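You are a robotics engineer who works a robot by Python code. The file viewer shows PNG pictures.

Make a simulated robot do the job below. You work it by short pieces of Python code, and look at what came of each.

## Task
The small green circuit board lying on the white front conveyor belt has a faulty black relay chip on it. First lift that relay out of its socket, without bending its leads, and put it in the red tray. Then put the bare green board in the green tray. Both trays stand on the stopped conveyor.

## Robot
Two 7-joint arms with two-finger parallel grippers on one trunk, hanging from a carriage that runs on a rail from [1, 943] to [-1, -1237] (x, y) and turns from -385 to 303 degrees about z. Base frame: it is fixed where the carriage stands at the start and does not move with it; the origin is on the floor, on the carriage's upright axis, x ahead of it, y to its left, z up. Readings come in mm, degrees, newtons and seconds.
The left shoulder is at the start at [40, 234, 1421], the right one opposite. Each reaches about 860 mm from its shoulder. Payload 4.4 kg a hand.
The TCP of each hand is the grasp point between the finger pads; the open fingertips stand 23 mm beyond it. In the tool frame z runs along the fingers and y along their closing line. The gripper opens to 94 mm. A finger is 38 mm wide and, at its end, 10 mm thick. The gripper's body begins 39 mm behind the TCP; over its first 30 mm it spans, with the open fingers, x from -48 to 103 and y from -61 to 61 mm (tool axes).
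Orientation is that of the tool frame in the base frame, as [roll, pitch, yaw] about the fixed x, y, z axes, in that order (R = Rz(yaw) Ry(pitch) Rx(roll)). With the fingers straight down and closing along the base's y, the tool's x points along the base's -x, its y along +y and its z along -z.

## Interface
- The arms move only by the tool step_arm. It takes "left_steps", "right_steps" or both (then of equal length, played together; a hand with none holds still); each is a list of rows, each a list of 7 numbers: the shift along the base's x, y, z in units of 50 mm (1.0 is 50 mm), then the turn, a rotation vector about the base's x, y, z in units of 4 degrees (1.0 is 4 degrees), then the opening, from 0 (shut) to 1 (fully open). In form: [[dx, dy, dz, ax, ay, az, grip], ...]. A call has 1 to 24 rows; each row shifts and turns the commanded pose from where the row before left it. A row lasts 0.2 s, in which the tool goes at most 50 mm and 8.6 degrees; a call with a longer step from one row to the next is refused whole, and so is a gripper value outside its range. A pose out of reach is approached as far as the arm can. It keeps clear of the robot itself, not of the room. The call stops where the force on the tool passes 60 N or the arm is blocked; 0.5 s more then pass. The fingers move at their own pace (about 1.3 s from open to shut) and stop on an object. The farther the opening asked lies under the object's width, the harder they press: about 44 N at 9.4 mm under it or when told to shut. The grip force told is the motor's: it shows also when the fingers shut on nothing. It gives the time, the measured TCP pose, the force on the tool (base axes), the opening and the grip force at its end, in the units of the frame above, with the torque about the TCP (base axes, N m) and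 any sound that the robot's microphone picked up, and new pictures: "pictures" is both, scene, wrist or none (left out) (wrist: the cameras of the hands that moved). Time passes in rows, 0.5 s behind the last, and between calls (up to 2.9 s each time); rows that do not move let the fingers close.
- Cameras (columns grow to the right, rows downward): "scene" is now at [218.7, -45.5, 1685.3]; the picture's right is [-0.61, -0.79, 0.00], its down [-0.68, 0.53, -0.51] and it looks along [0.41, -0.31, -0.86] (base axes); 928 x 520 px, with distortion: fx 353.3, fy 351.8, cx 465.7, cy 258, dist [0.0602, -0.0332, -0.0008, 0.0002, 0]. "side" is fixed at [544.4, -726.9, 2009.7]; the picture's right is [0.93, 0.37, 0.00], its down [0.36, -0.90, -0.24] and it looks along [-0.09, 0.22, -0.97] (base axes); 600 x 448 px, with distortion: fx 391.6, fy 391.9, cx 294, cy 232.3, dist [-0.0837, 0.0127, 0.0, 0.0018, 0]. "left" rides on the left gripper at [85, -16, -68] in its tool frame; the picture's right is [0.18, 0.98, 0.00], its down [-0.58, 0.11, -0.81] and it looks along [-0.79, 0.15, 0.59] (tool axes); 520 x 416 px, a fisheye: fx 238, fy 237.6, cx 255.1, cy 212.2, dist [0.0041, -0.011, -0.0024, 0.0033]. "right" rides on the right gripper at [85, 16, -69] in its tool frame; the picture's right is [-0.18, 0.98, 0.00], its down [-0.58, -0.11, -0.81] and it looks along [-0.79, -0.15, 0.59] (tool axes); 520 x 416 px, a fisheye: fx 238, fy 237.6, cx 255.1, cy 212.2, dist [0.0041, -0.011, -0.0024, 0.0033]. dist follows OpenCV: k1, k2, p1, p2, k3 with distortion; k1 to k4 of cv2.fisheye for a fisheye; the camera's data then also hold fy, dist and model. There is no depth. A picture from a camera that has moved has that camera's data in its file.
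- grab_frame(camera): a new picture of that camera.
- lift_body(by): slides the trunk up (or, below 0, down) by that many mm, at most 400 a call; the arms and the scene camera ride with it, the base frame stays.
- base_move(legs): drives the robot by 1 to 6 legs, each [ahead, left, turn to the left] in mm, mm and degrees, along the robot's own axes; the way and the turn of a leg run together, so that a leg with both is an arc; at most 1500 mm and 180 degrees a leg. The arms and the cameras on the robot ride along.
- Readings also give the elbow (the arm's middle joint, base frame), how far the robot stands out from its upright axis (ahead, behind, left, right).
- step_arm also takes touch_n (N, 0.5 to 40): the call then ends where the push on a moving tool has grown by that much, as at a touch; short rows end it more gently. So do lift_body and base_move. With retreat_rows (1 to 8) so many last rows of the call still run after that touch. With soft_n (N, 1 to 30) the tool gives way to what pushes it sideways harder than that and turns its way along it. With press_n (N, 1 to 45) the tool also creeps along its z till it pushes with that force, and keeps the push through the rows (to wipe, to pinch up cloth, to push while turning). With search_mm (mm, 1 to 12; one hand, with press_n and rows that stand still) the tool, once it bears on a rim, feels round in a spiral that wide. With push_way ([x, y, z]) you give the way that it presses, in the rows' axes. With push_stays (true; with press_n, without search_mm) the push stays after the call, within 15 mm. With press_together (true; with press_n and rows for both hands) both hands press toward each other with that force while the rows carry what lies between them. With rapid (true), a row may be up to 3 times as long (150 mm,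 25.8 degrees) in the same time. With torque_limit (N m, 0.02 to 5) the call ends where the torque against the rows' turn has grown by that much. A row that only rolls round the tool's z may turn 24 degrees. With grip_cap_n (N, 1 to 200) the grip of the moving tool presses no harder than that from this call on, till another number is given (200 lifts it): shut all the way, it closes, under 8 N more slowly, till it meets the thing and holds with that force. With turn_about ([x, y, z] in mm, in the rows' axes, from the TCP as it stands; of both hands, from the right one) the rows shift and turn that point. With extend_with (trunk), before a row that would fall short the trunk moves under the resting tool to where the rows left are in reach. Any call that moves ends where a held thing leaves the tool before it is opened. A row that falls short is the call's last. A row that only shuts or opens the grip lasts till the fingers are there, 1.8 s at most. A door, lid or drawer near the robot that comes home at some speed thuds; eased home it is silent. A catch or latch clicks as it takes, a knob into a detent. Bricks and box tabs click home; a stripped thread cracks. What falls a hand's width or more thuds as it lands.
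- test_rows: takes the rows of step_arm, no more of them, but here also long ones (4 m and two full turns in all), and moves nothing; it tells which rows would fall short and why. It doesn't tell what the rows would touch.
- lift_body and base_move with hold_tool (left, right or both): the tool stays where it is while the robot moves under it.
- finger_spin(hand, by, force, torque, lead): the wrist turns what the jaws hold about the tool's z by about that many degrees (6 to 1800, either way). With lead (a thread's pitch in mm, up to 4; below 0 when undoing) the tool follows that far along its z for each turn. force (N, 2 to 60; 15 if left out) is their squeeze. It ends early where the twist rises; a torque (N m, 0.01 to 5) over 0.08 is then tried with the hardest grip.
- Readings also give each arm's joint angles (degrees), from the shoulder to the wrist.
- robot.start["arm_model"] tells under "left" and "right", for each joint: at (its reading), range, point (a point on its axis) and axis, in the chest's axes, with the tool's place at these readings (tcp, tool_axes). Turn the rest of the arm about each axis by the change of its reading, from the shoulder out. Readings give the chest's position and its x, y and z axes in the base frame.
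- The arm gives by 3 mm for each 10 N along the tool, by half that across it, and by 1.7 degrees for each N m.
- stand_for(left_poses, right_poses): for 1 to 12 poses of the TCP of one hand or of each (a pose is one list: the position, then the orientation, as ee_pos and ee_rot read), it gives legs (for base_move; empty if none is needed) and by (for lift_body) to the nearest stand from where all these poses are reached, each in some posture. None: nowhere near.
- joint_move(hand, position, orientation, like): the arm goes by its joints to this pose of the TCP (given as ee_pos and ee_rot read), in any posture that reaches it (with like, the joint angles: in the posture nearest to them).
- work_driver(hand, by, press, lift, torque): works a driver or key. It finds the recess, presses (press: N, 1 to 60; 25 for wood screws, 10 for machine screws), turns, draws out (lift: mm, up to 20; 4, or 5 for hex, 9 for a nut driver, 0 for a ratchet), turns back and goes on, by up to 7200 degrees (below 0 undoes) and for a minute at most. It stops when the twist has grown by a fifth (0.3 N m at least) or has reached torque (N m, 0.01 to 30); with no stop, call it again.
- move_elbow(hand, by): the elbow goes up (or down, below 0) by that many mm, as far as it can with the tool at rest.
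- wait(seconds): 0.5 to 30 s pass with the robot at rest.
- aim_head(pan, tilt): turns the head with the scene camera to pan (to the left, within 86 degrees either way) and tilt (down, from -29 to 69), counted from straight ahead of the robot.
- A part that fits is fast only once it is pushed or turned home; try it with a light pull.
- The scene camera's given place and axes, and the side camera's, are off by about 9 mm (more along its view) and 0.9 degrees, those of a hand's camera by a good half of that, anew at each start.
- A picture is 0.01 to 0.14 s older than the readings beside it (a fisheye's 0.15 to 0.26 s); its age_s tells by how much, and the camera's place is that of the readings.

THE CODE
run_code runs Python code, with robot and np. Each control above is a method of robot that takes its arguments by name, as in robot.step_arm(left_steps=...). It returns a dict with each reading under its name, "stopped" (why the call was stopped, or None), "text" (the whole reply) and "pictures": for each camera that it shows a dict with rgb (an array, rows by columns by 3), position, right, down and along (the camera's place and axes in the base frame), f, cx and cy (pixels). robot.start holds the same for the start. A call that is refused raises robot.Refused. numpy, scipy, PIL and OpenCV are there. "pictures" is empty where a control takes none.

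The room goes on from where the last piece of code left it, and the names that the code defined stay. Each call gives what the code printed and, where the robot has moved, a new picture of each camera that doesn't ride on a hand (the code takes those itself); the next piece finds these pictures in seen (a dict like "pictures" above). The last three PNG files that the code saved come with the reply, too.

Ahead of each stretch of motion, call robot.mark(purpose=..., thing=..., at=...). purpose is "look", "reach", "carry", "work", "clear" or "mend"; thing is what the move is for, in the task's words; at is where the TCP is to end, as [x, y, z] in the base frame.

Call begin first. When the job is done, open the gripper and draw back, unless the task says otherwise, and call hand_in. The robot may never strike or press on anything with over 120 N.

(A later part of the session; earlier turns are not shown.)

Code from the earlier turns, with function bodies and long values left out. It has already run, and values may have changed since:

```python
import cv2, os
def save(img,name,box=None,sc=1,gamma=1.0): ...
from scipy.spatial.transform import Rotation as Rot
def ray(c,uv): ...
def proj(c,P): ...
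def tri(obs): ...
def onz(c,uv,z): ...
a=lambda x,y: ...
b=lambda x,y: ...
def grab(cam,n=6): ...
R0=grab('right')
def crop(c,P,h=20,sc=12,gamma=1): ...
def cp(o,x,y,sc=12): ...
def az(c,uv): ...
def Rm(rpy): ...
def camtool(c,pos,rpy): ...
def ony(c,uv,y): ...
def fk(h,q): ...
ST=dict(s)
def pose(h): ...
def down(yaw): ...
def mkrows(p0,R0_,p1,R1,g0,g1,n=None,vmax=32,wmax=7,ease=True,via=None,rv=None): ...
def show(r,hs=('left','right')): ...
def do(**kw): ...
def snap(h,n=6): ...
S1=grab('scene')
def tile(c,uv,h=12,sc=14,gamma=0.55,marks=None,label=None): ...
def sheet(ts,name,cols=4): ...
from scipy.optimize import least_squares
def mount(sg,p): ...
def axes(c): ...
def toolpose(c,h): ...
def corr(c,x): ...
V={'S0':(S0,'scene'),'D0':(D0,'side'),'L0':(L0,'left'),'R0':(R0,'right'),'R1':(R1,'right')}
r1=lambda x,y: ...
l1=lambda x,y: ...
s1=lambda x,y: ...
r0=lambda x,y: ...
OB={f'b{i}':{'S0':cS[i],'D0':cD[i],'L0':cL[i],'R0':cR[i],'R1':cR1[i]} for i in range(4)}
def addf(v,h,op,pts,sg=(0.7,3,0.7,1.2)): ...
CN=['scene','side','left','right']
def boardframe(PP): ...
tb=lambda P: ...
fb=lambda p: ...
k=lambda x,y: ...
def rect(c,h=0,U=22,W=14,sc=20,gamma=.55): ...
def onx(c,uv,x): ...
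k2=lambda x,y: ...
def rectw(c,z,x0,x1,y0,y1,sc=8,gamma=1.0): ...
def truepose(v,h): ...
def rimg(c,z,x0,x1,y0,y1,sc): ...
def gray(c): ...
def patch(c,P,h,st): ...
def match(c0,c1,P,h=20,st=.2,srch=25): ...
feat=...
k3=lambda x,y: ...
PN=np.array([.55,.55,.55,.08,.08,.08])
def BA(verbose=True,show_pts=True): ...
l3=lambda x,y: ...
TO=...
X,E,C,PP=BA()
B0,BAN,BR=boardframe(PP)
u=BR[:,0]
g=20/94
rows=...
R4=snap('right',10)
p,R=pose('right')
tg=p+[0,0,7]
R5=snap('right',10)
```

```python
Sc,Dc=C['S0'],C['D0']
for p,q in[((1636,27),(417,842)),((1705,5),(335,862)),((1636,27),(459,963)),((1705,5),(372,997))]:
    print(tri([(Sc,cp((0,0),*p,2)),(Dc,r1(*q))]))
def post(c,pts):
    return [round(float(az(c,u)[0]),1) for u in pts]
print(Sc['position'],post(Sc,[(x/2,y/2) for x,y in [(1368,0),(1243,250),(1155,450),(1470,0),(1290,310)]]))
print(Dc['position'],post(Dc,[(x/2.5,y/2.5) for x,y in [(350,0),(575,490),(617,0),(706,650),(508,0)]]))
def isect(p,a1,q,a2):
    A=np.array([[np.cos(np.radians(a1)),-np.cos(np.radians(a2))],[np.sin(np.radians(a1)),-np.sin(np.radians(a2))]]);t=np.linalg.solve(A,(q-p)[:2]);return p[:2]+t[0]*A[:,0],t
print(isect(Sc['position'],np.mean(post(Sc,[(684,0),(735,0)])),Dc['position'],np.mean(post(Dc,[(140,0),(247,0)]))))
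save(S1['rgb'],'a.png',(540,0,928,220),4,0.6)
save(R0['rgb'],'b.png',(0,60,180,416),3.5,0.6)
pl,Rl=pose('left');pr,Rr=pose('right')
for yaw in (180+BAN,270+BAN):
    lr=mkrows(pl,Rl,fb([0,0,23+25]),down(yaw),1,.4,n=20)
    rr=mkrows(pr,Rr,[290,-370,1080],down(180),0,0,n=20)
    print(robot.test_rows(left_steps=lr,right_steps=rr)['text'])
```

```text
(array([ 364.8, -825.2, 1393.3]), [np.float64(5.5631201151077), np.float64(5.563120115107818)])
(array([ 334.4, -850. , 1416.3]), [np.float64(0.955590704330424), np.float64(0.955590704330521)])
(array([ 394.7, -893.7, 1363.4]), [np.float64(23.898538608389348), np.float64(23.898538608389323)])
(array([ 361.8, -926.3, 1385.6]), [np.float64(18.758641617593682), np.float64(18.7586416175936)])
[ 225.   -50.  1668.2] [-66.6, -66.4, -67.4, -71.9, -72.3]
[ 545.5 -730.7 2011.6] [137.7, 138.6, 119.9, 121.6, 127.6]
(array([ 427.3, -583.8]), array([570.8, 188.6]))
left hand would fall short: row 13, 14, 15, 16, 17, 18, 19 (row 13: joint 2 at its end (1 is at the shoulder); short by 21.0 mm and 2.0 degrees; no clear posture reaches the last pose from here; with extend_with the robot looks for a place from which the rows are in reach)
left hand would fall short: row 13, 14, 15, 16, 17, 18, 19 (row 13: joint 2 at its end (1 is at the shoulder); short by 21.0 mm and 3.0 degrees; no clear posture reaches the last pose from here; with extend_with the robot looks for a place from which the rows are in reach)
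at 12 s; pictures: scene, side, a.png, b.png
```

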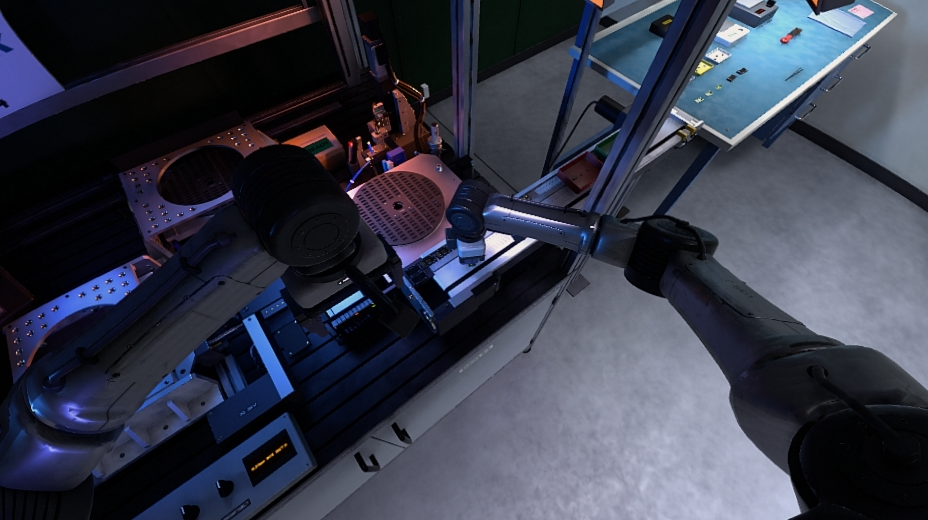

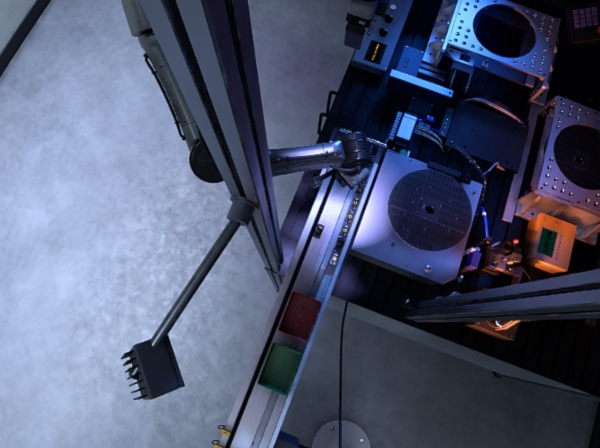

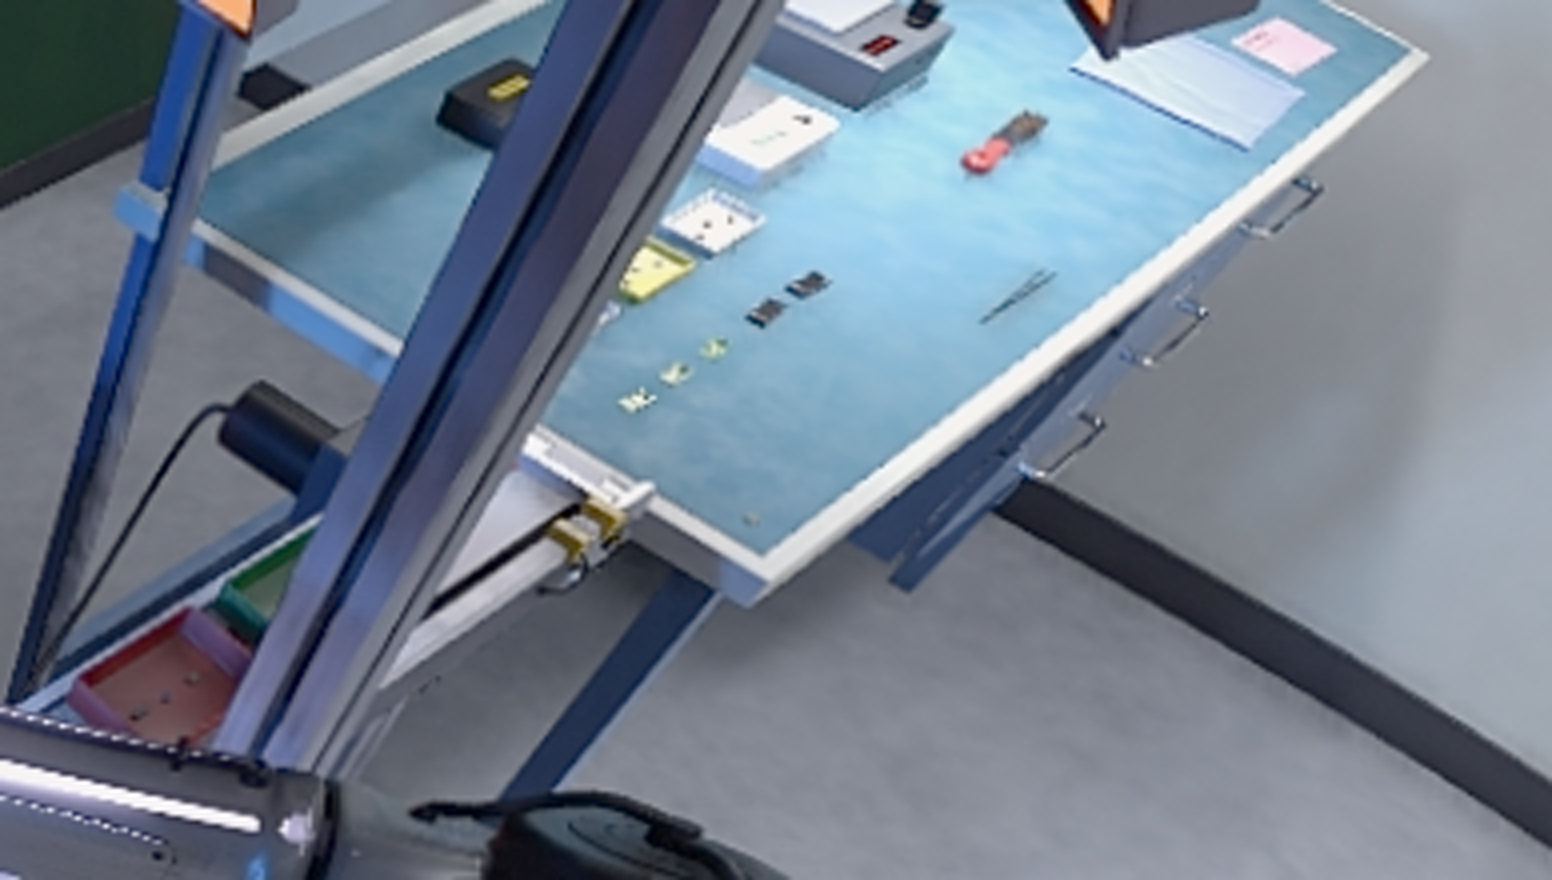

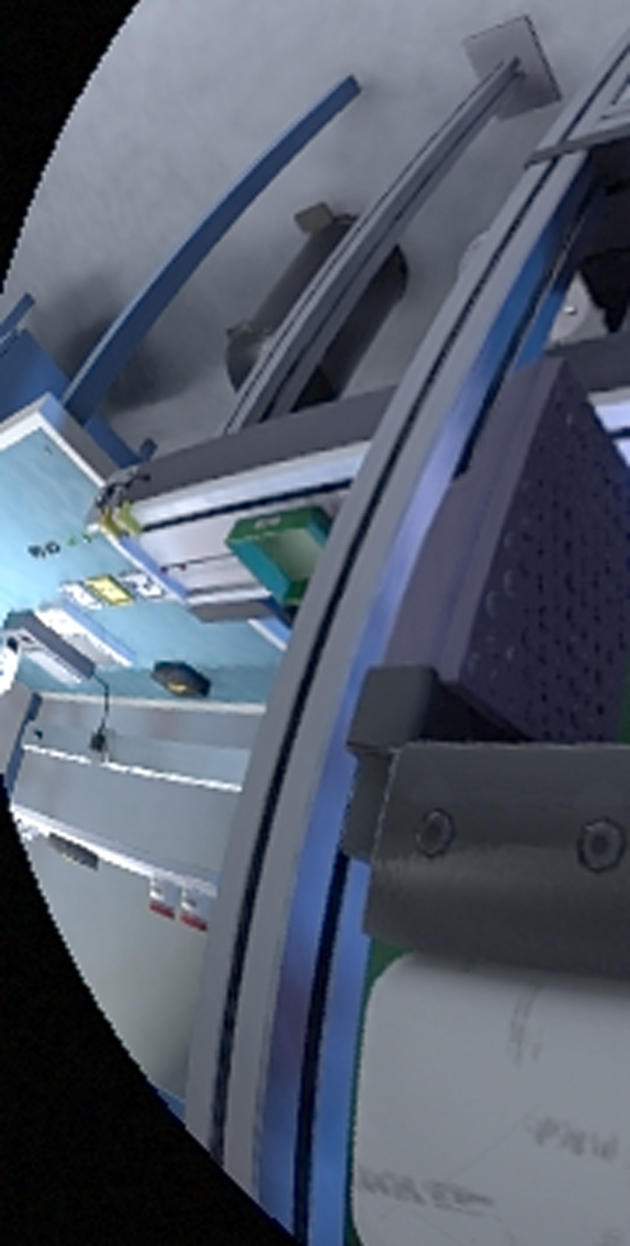

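```python
s2=lambda x,y:cp((0,0),x,y,2)
print('plate',tri([(Sc,s2(490,628)),(Dc,r1(1133,228)),(C['L0'],s2(617,331))]),tri([(Sc,s2(562,797)),(Dc,r1(979,173)),(C['L0'],s2(676,195))]))
print('panel',tri([(Sc,s2(636,930)),(Dc,r1(877,160)),(C['L0'],s2(731,86))]))
print('endplate',tri([(Sc,s1(20,822)),(Dc,b(665,103)),(C['L0'],l1(1115,492))]))
print('fixture',tri([(Dc,r1(1116,108)),(C['L0'],s2(760,328))]),tri([(Dc,r1(1372,200)),(C['L0'],s2(680,440))]))
lr=mkrows(pl,Rl,[490,255,1140],down(180+BAN),1,.4,n=18,via=[[450,120,1260]])
rr=mkrows(pr,Rr,[315,-190,1075],Rr,0,0,n=18,via=[pr+[0,0,80],[470,-290,1078]])
print(robot.test_rows(left_steps=lr,right_steps=rr)['text'])
print(pr+np.cumsum(np.array(rr)[:,:3],0)*50)
```

```text
plate (array([767. , 148.2, 876. ]), [np.float64(7.567130621143268), np.float64(7.164273517073932), np.float64(14.412203718288264)]) (array([551. , 156.9, 866.4]), [np.float64(11.557262269349224), np.float64(7.310725158314278), np.float64(18.477380563695913)])
panel (array([409.2, 178.1, 805.2]), [np.float64(1.9903192267467866), np.float64(1.2934216225585264), np.float64(3.0671806155698604)])
endplate (array([ 605.9, -168.6,  962.5]), [np.float64(16.072851720539056), np.float64(8.816050693065728), np.float64(8.007750830577061)])
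fixture (array([697.1, 334.9, 877.3]), [np.float64(1.0668766980920537), np.float64(1.0668766980921927)]) (array([1119.3,  434.5,  770.8]), [np.float64(0.36754768399611787), np.float64(0.3675476839959823)])
every row is in reach
[[ 532.8 -312.5  998.3]
 [ 532.4 -312.4 1005.8]
 [ 530.9 -311.8 1017.4]
 [ 526.5 -310.  1031.9]
 [ 516.8 -305.8 1046.8]
 [ 501.5 -298.5 1058.7]
 [ 482.5 -289.  1066.3]
 [ 461.9 -278.1 1070.9]
 [ 440.6 -266.4 1073.5]
 [ 419.5 -254.3 1074.9]
 [ 399.  -242.2 1075.6]
 [ 379.6 -230.5 1075.7]
 [ 361.9 -219.7 1075.7]
 [ 346.3 -209.9 1075.5]
 [ 333.3 -201.8 1075.3]
 [ 323.5 -195.5 1075.2]
 [ 317.2 -191.4 1075. ]
 [ 315.  -190.  1075. ]]
at 12 s; pictures: scene, side
```

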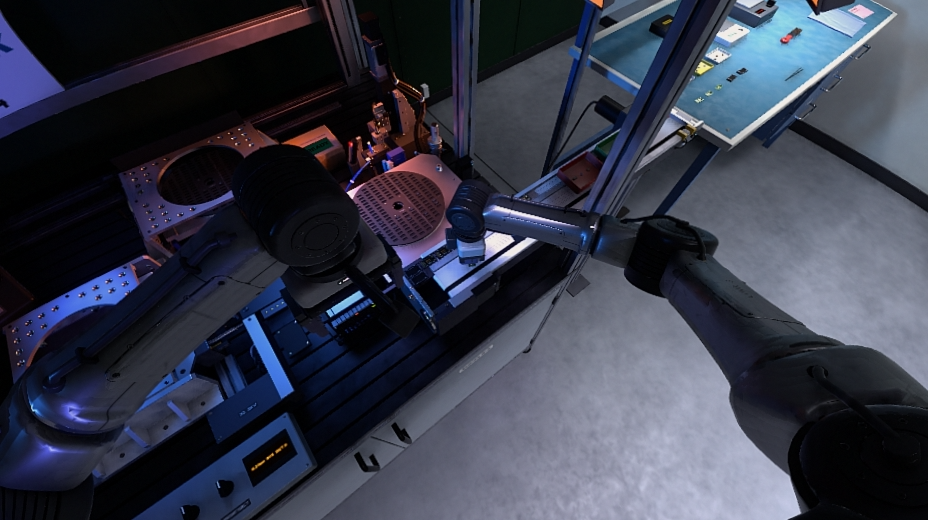

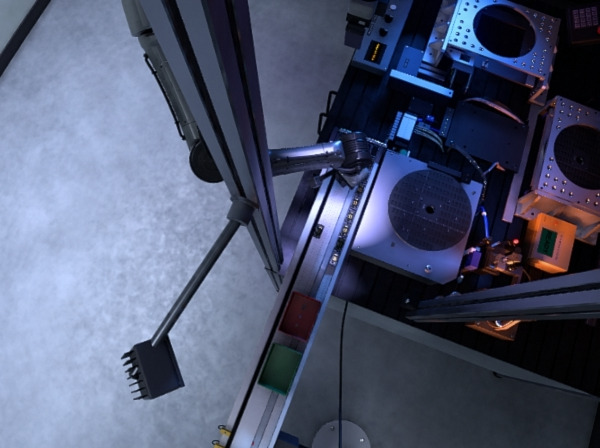

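```python
lr=mkrows(pl,Rl,[505,255,1110],down(180+BAN),1,.45,n=18,via=[[455,120,1250]])
robot.mark(purpose='carry',thing='black relay to the red tray',at=[315,-190,1075])
r=do(left_steps=lr,right_steps=rr)
R6=snap('right',3)
save(R6['rgb'],'a.png',None,2,0.6)
```

```text
t 15.5 stopped None
left ee_pos=[505.7, 254.5, 1109.7] ee_rot=[-179.9, -0.2, 149.6] wrist_force=[0.3, 0.1, 0.2] torque=[-0.01, -0.02, 0.01] opening=41.9 grip_force=0.1 joint angles=[70.2, 49.1, -87.0, 102.3, 74.8, -81.2, 23.7] elbow=[293.2, 497.1, 1330.6]
right ee_pos=[316.3, -190.7, 1076.0] ee_rot=[-179.9, -0.1, -120.4] wrist_force=[-0.4, -0.1, 1.2] torque=[-0.02, 0.02, -0.01] opening=11.7 grip_force=3.7 joint angles=[28.1, 46.0, -56.9, 134.0, 49.6, -103.1, 11.1] elbow=[188.3, -487.0, 1181.1]
{'trunk travel left (down, up)': [-558.0, 212.0], 'robot x, y, heading': [1.1, 2.8, -0.1], 'stands out': [560.0, 94.0, 569.0, 565.0], 'chest position': [0.3, -0.4, 1421.3], 'head pan, tilt': [-37.8, 59.1]}
at 16 s; pictures: scene, side, a.png
```

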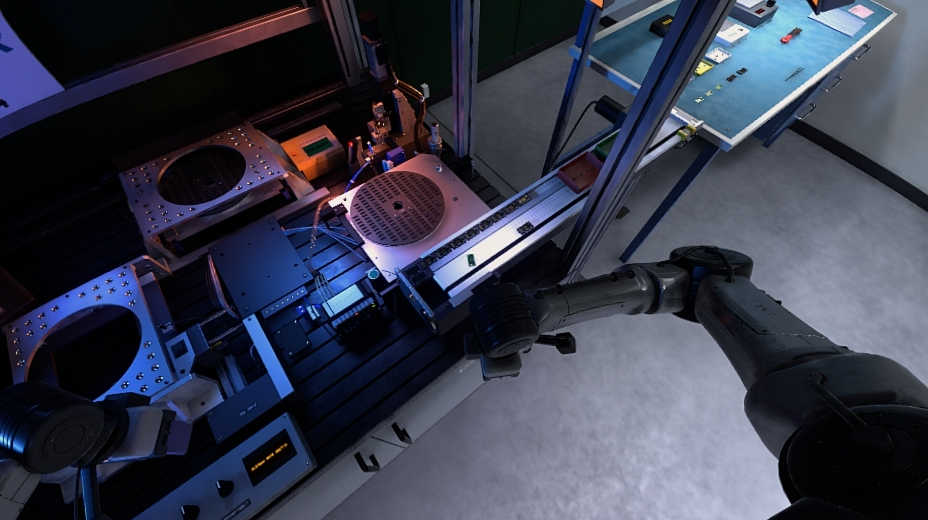

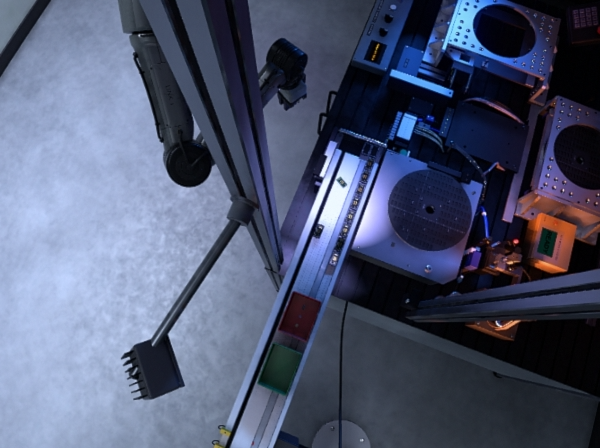

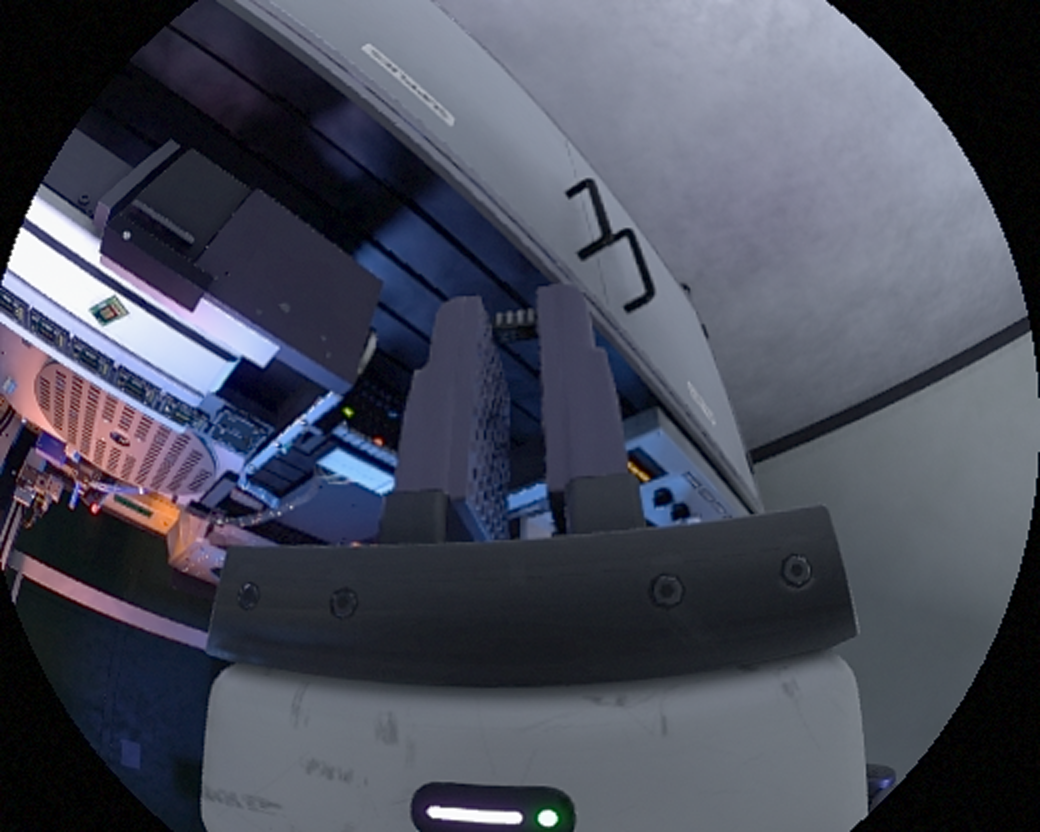

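```python
robot.mark(purpose='carry',thing='black relay to the red tray',at=[316,-750,1076])
r=robot.base_move(legs=[[0,-560,0]]);ST.update(r);show(r)
R7=snap('right',6);L7=snap('left',8);S7=grab('scene');D7=grab('side',10)
save(R7['rgb'],'a.png',None,2.5,0.6);save(L7['rgb'],'b.png',None,2.5,0.6);save(S7['rgb'],'c.png',None,2,0.6)
```

```text
t 18.8 stopped None
left ee_pos=[504.6, -300.4, 1110.6] ee_rot=[-180.0, -0.2, 149.5] wrist_force=[0.0, 0.1, -0.4] torque=[-0.01, 0.01, 0.01] opening=41.9 grip_force=0.2 joint angles=[70.2, 49.1, -87.0, 102.3, 74.8, -81.2, 23.8] elbow=[291.6, -59.7, 1329.2]
right ee_pos=[315.3, -744.8, 1074.5] ee_rot=[179.9, 0.1, -120.5] wrist_force=[0.1, 0.6, 0.2] torque=[-0.01, -0.03, -0.04] opening=11.7 grip_force=3.5 joint angles=[28.2, 45.9, -57.0, 134.0, 49.6, -103.2, 11.1] elbow=[184.6, -1041.6, 1182.9]
{'trunk travel left (down, up)': [-558.0, 212.0], 'robot x, y, heading': [-1.6, -556.2, -0.0], 'stands out': [560.0, 94.0, 569.0, 564.0], 'chest position': [1.0, -556.4, 1420.7], 'head pan, tilt': [-37.8, 59.1]}
at 19 s; pictures: scene, side, a.png, b.png, c.png
```

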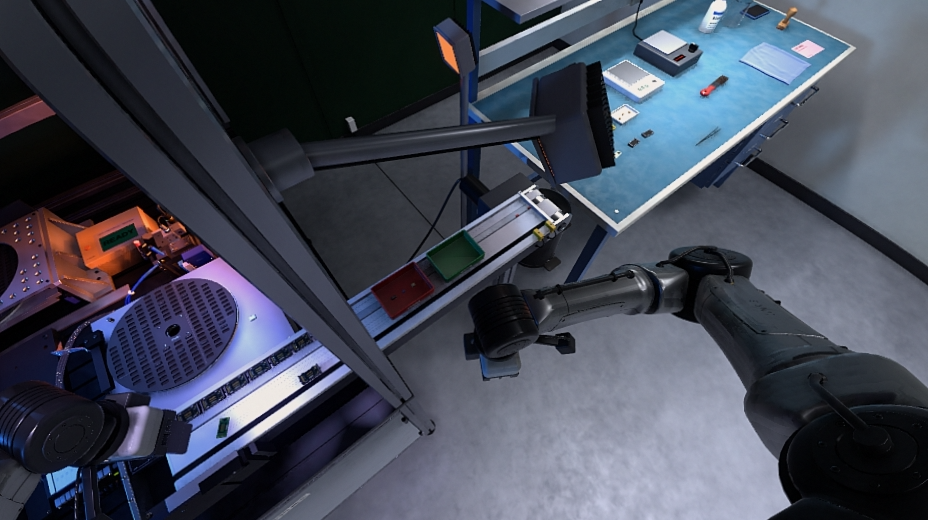

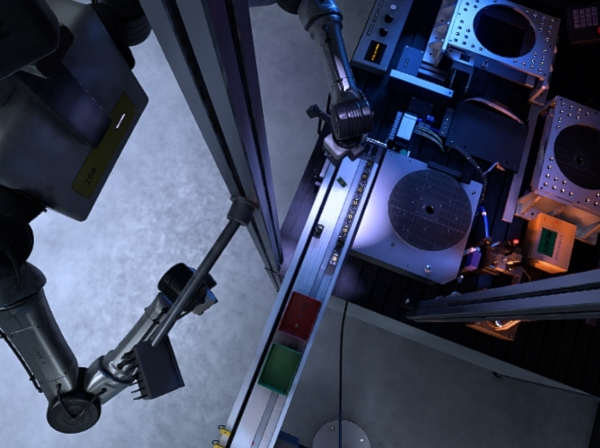

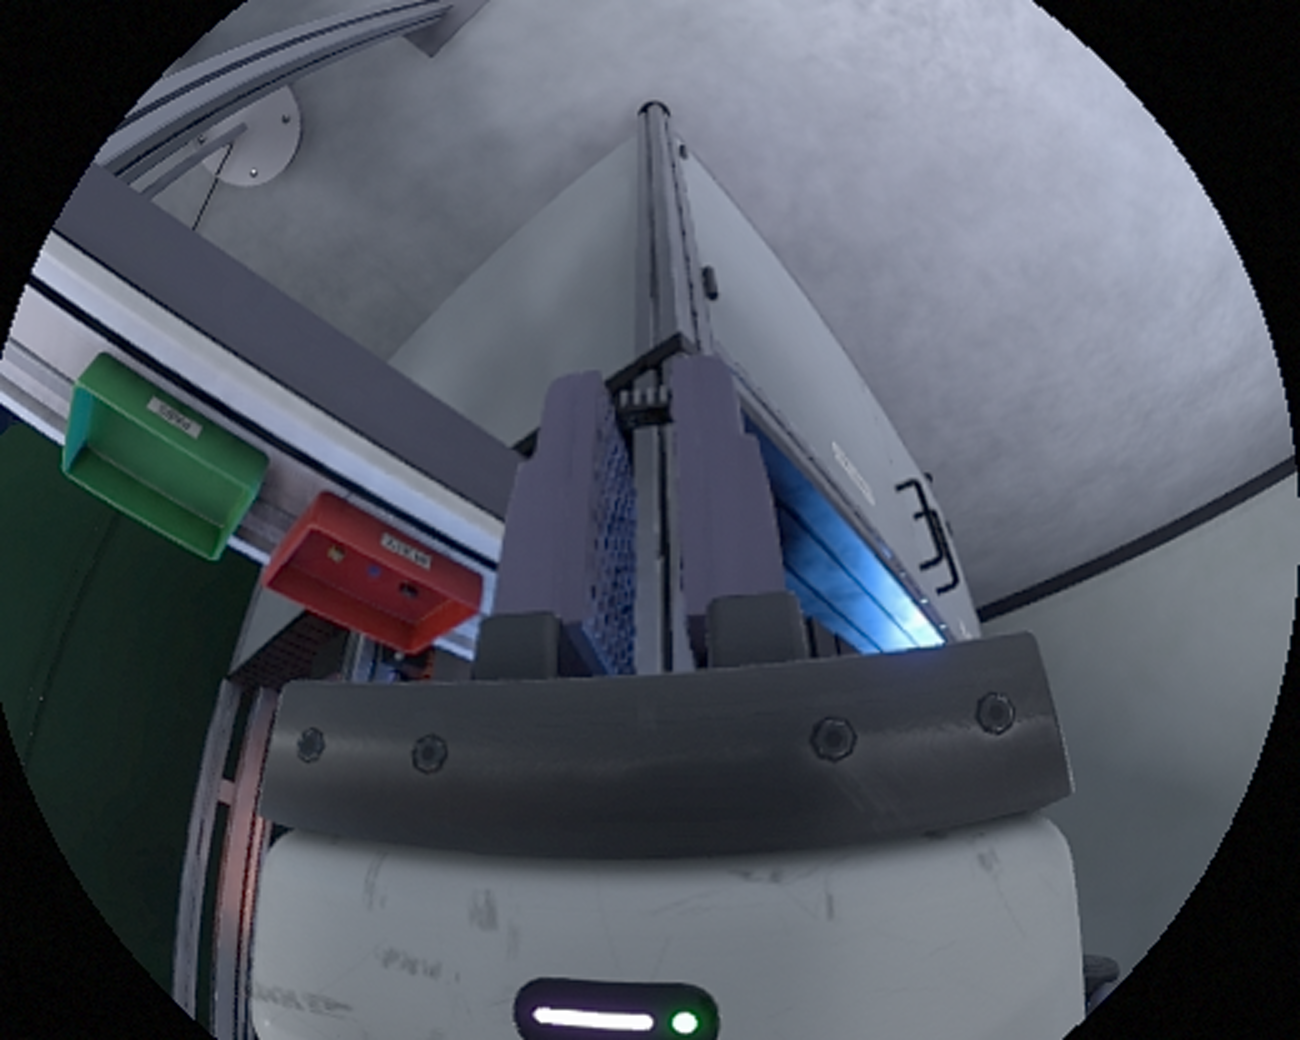

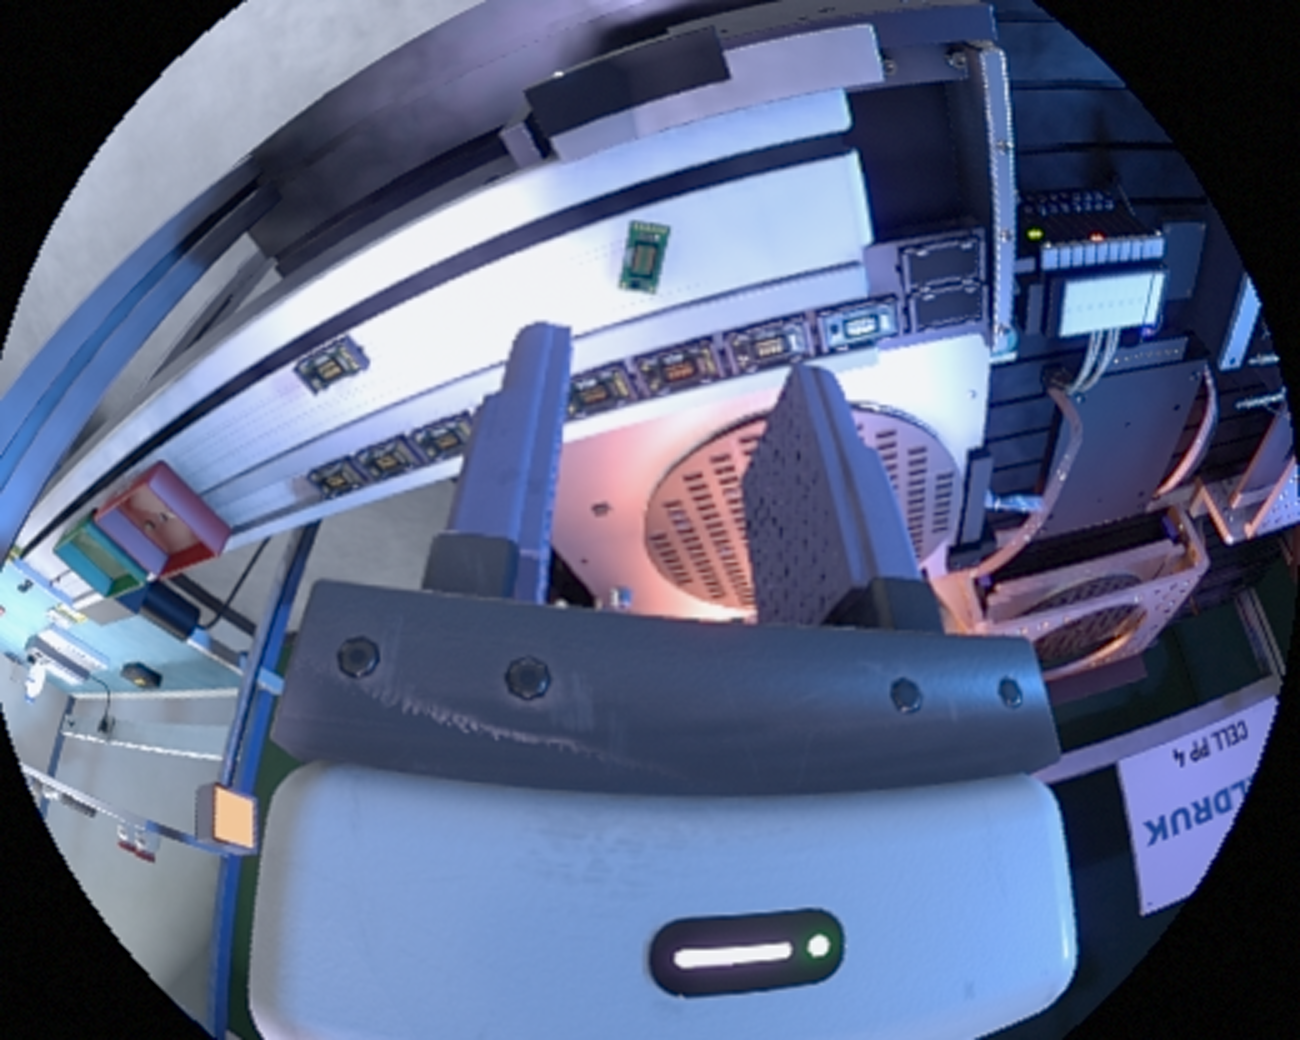

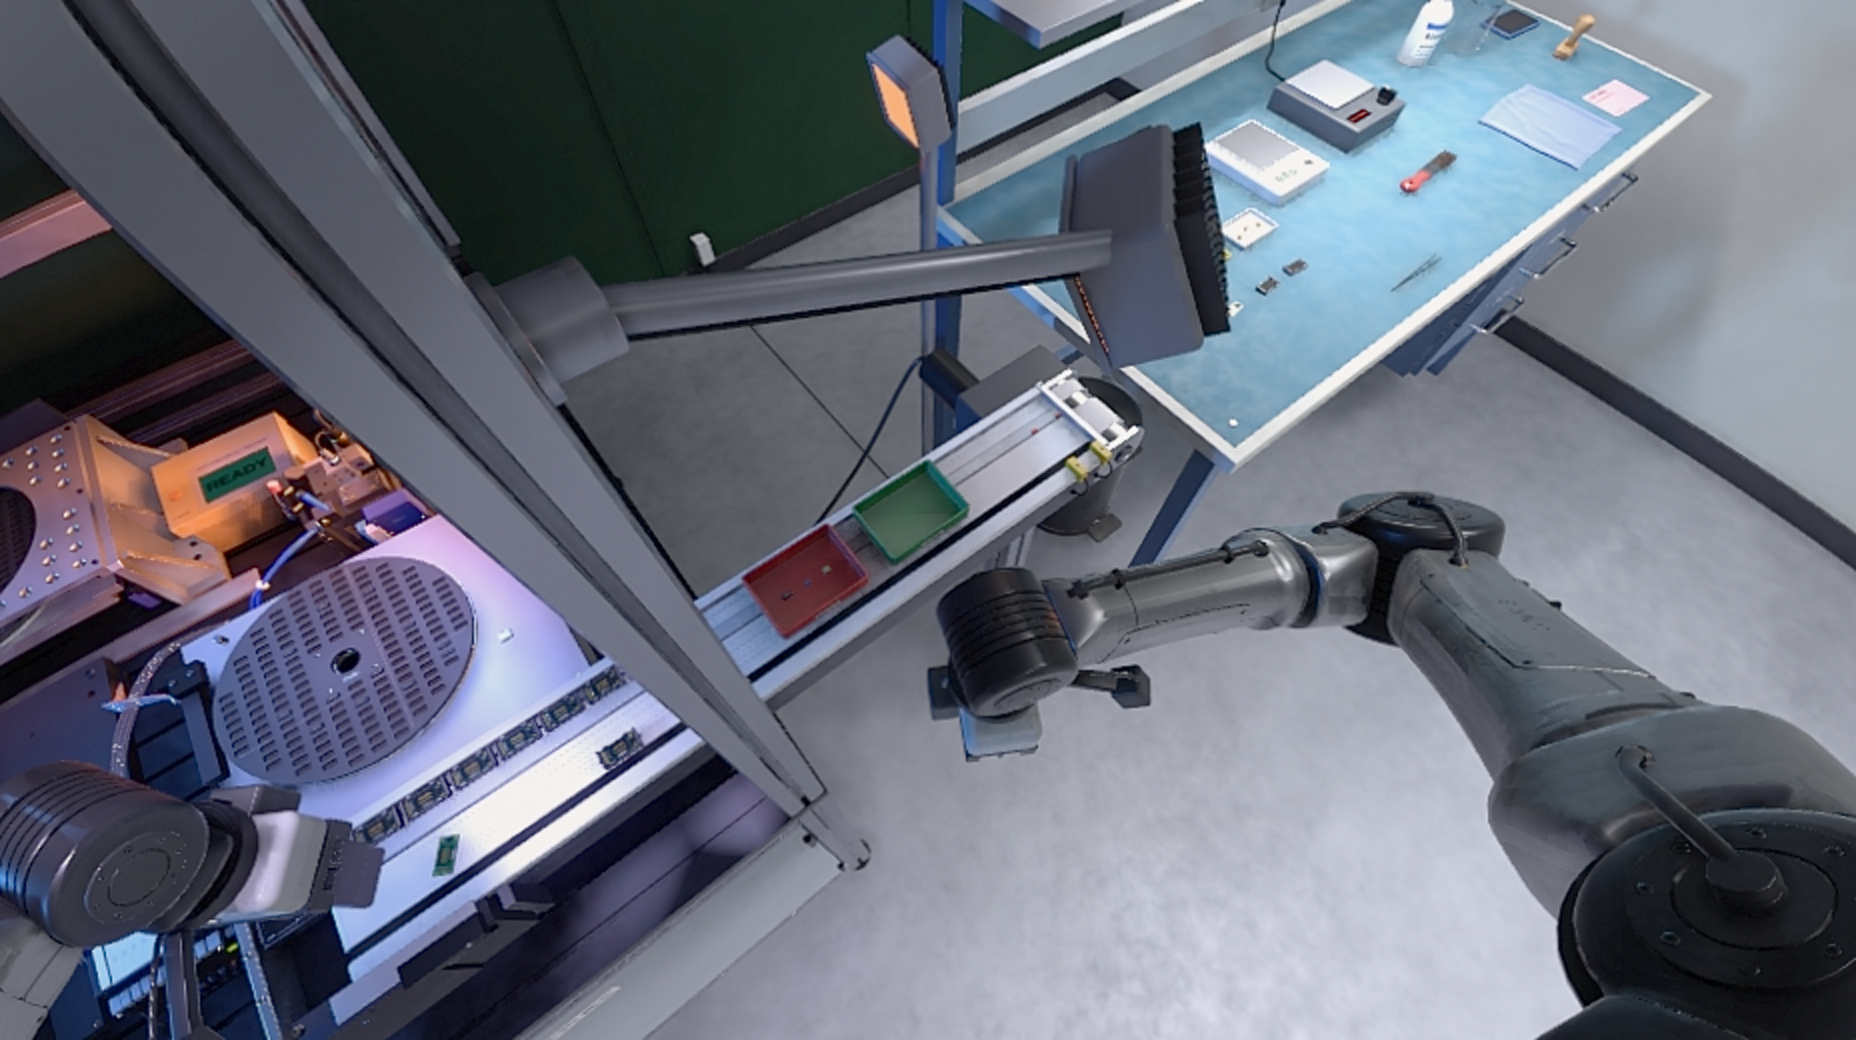

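```python
for n,c,h in(('R7',R7,'right'),('L7',L7,'left'),('S7',S7,'scene')): C[n]=corr(c,X[h])
T={'red1':{'R7':r1(410,655),'S7':s2(742,577),'L7':r1(221,553),'D0':b(404,728)},
'red2':{'R7':r1(479,607),'S7':s2(784,639),'L7':r1(148,477),'D0':b(294,685)},
'red3':{'R7':r1(261,585),'S7':s2(828,522),'L7':r1(160,579),'D0':b(349,885)},
'red4':{'R7':r1(306,523),'S7':s2(869,577),'L7':r1(93,519),'D0':b(234,838)},
'gr1':{'R7':r1(215,560),'S7':s2(851,507),'D0':b(329,935)},
'gr2':{'R7':r1(257,485),'S7':s2(891,563),'D0':b(215,891)},
'gr3':{'R7':r1(60,470),'S7':s2(929,459),'D0':b(266,1103)},
'gr4':{'R7':r1(77,383),'S7':s2(969,509),'D0':b(151,1053)},
's1':{'R7':r1(409,590),'S7':s2(787,595),'D0':b(335,748)},'s2':{'R7':r1(374,571),'S7':s2(808,582),'D0':b(320,786)},'s3':{'R7':r1(336,553),'S7':s2(827,570),'D0':b(306,822)}}
for n,o in T.items():
    P,e=tri([(C[v],uv) for v,uv in o.items()]);P2,e2=tri([(C[v],uv) for v,uv in o.items() if v!='D0']);print(n,P,np.round(e,1),P2,np.round(e2,1))
print('lamp low',tri([(Sc,s2(1636,27)),(C['S7'],s2(1114,368)),(Dc,r1(417,842))]))
print('lamp fin',tri([(C['S7'],s2(1228,331)),(Dc,r1(303,890))]),tri([(C['S7'],s2(1200,122)),(Dc,r1(333,996))]))
save(S7['rgb'],'a.png',(360,220,500,330),9,0.6)
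save(L7['rgb'],'b.png',(232,80,282,126),20,0.6)
save(R7['rgb'],'c.png',(90,185,210,270),10,0.7)
```

```text
red1 [ 592.4 -653.9  990.6] [2.2 0.8 2.2 2.4] [ 592.8 -652.9  990.7] [1.7 1.6 1.4]
red2 [ 514.6 -653.7  980.6] [2.7 4.1 1.9 1.8] [ 514.3 -652.8  980.9] [2.8 3.8 1.9]
red3 [ 593.7 -760.7  990.8] [1.4 2.1 1.8 0.3] [ 593.6 -760.5  990.8] [1.2 2.2 1.8]
red4 [ 514.8 -760.8  985.1] [1.1 2.3 1.4 0.3] [ 514.6 -760.8  985.2] [1.1 2.3 1.5]
gr1 [ 592.6 -792.8  990.5] [1.9 0.4 1.5] [ 591.8 -791.9  991.2] [1. 1.]
gr2 [ 515.3 -792.6  979.3] [1.4 2.9 3.5] [ 513.8 -790.7  980.7] [1.3 1.3]
gr3 [ 592.4 -902.   990.2] [1.7 1.4 1.3] [ 590.  -900.5  992. ] [1. 1.]
gr4 [ 514.9 -899.6  983.9] [2.6 2.  3.1] [ 511.4 -896.4  987.3] [0.7 0.7]
s1 [ 554.4 -682.   970.8] [1.3 0.2 1.3] [ 554.  -681.5  971.1] [0.6 0.6]
s2 [ 553.9 -707.9  970.2] [2.  0.1 1.9] [ 553.  -707.   970.9] [1. 1.]
s3 [ 553.8 -732.6  970.6] [1.4 0.7 2. ] [ 552.8 -731.7  971.4] [0.3 0.3]
lamp low (array([ 362.9, -829.6, 1393.2]), [np.float64(2.7655098895995107), np.float64(6.794766674206905), np.float64(9.131103970174035)])
lamp fin (array([ 327.9, -869.5, 1424.3]), [np.float64(0.7638174420070696), np.float64(0.7638174420071697)]) (array([ 390.7, -894.7, 1485.1]), [np.float64(4.032619525292355), np.float64(4.032619525292106)])
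at 19 s; pictures: a.png, b.png, c.png
```

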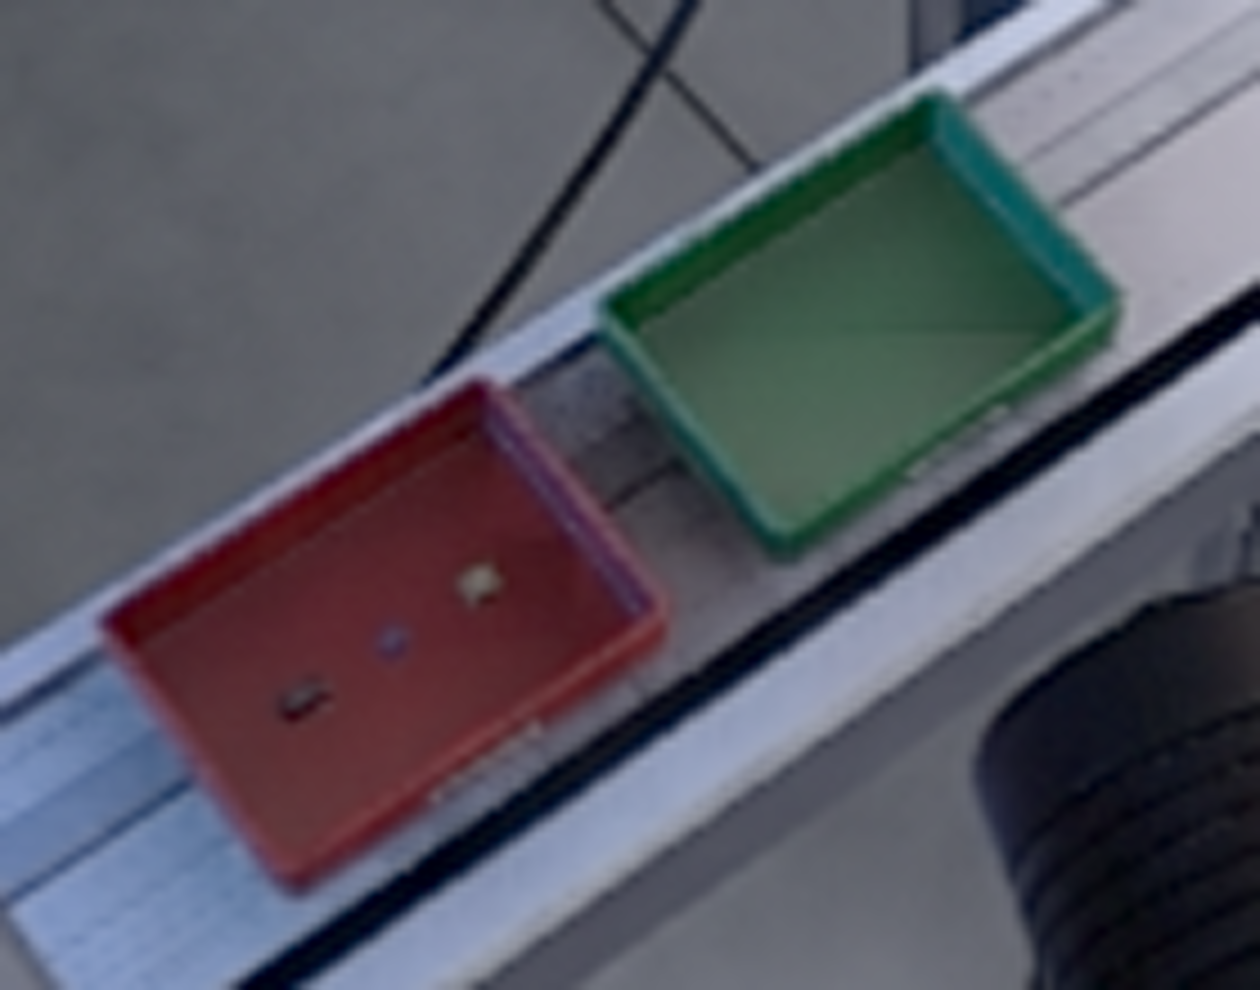

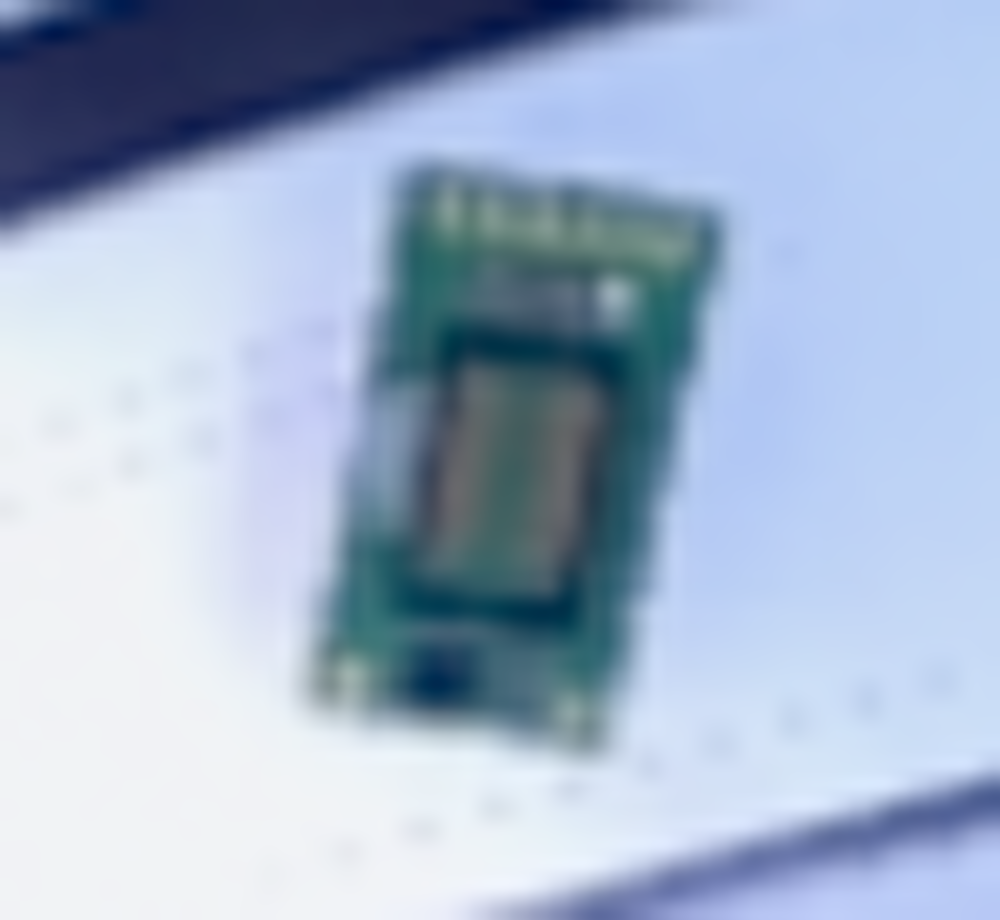

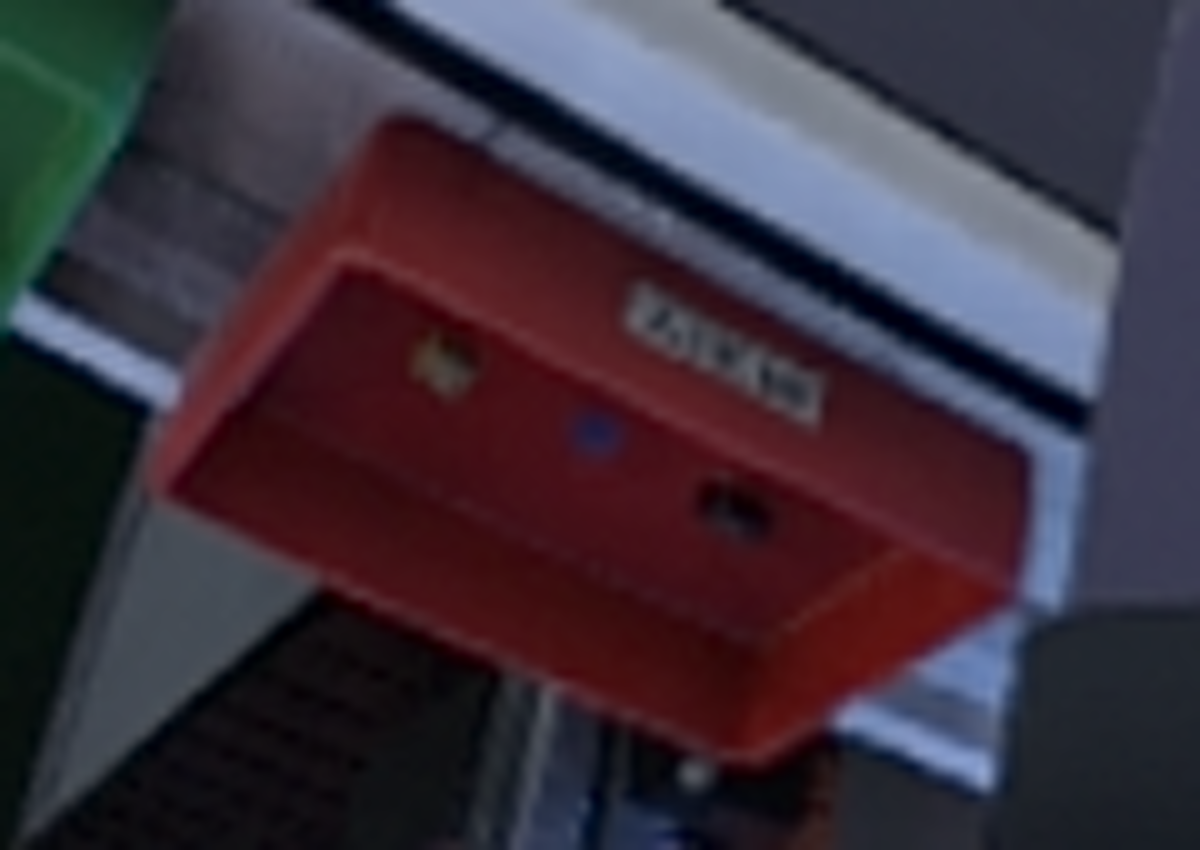

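```python
pr,Rr=toolpose(R7,'right');tg=np.array([553.5,-713.5,1024])
rr=mkrows(pr,Rr,tg,down(270),0,0,n=14,via=[[520,-725,1075]])
t=robot.test_rows(right_steps=rr)['text'];print(t)
if 'every row' in t:
    robot.mark(purpose='carry',thing='black relay to the red tray',at=tg.tolist())
    r=do(right_steps=rr)
    R8=snap('right',10);C['R8']=corr(R8,X['right']);print(toolpose(R8,'right')[0])
    save(R8['rgb'],'a.png',None,2.5,0.55)
```

```text
every row is in reach
t 22.0 stopped None
left ee_pos=[506.1, -301.8, 1110.6] ee_rot=[-180.0, -0.2, 149.5] wrist_force=[0.1, 0.9, -1.1] torque=[-0.03, 0.03, 0.02] opening=41.9 grip_force=0.1 joint angles=[70.2, 49.1, -87.0, 102.3, 74.8, -81.2, 23.8] elbow=[291.6, -59.7, 1329.2]
right ee_pos=[552.1, -713.1, 1025.2] ee_rot=[180.0, 0.0, -90.1] wrist_force=[0.0, -0.5, 0.0] torque=[-0.02, 0.02, -0.08] opening=11.7 grip_force=4.3 joint angles=[49.1, 26.5, -63.1, 82.4, 53.7, -90.2, -42.9] elbow=[307.8, -931.5, 1202.6]
{'trunk travel left (down, up)': [-558.0, 212.0], 'robot x, y, heading': [-1.6, -556.6, -0.0], 'stands out': [607.0, 94.0, 569.0, 459.0], 'chest position': [-0.1, -557.4, 1421.7], 'head pan, tilt': [-37.8, 59.1]}
[ 551.6 -713.  1024.4]
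at 22 s; pictures: scene, side, a.png
```

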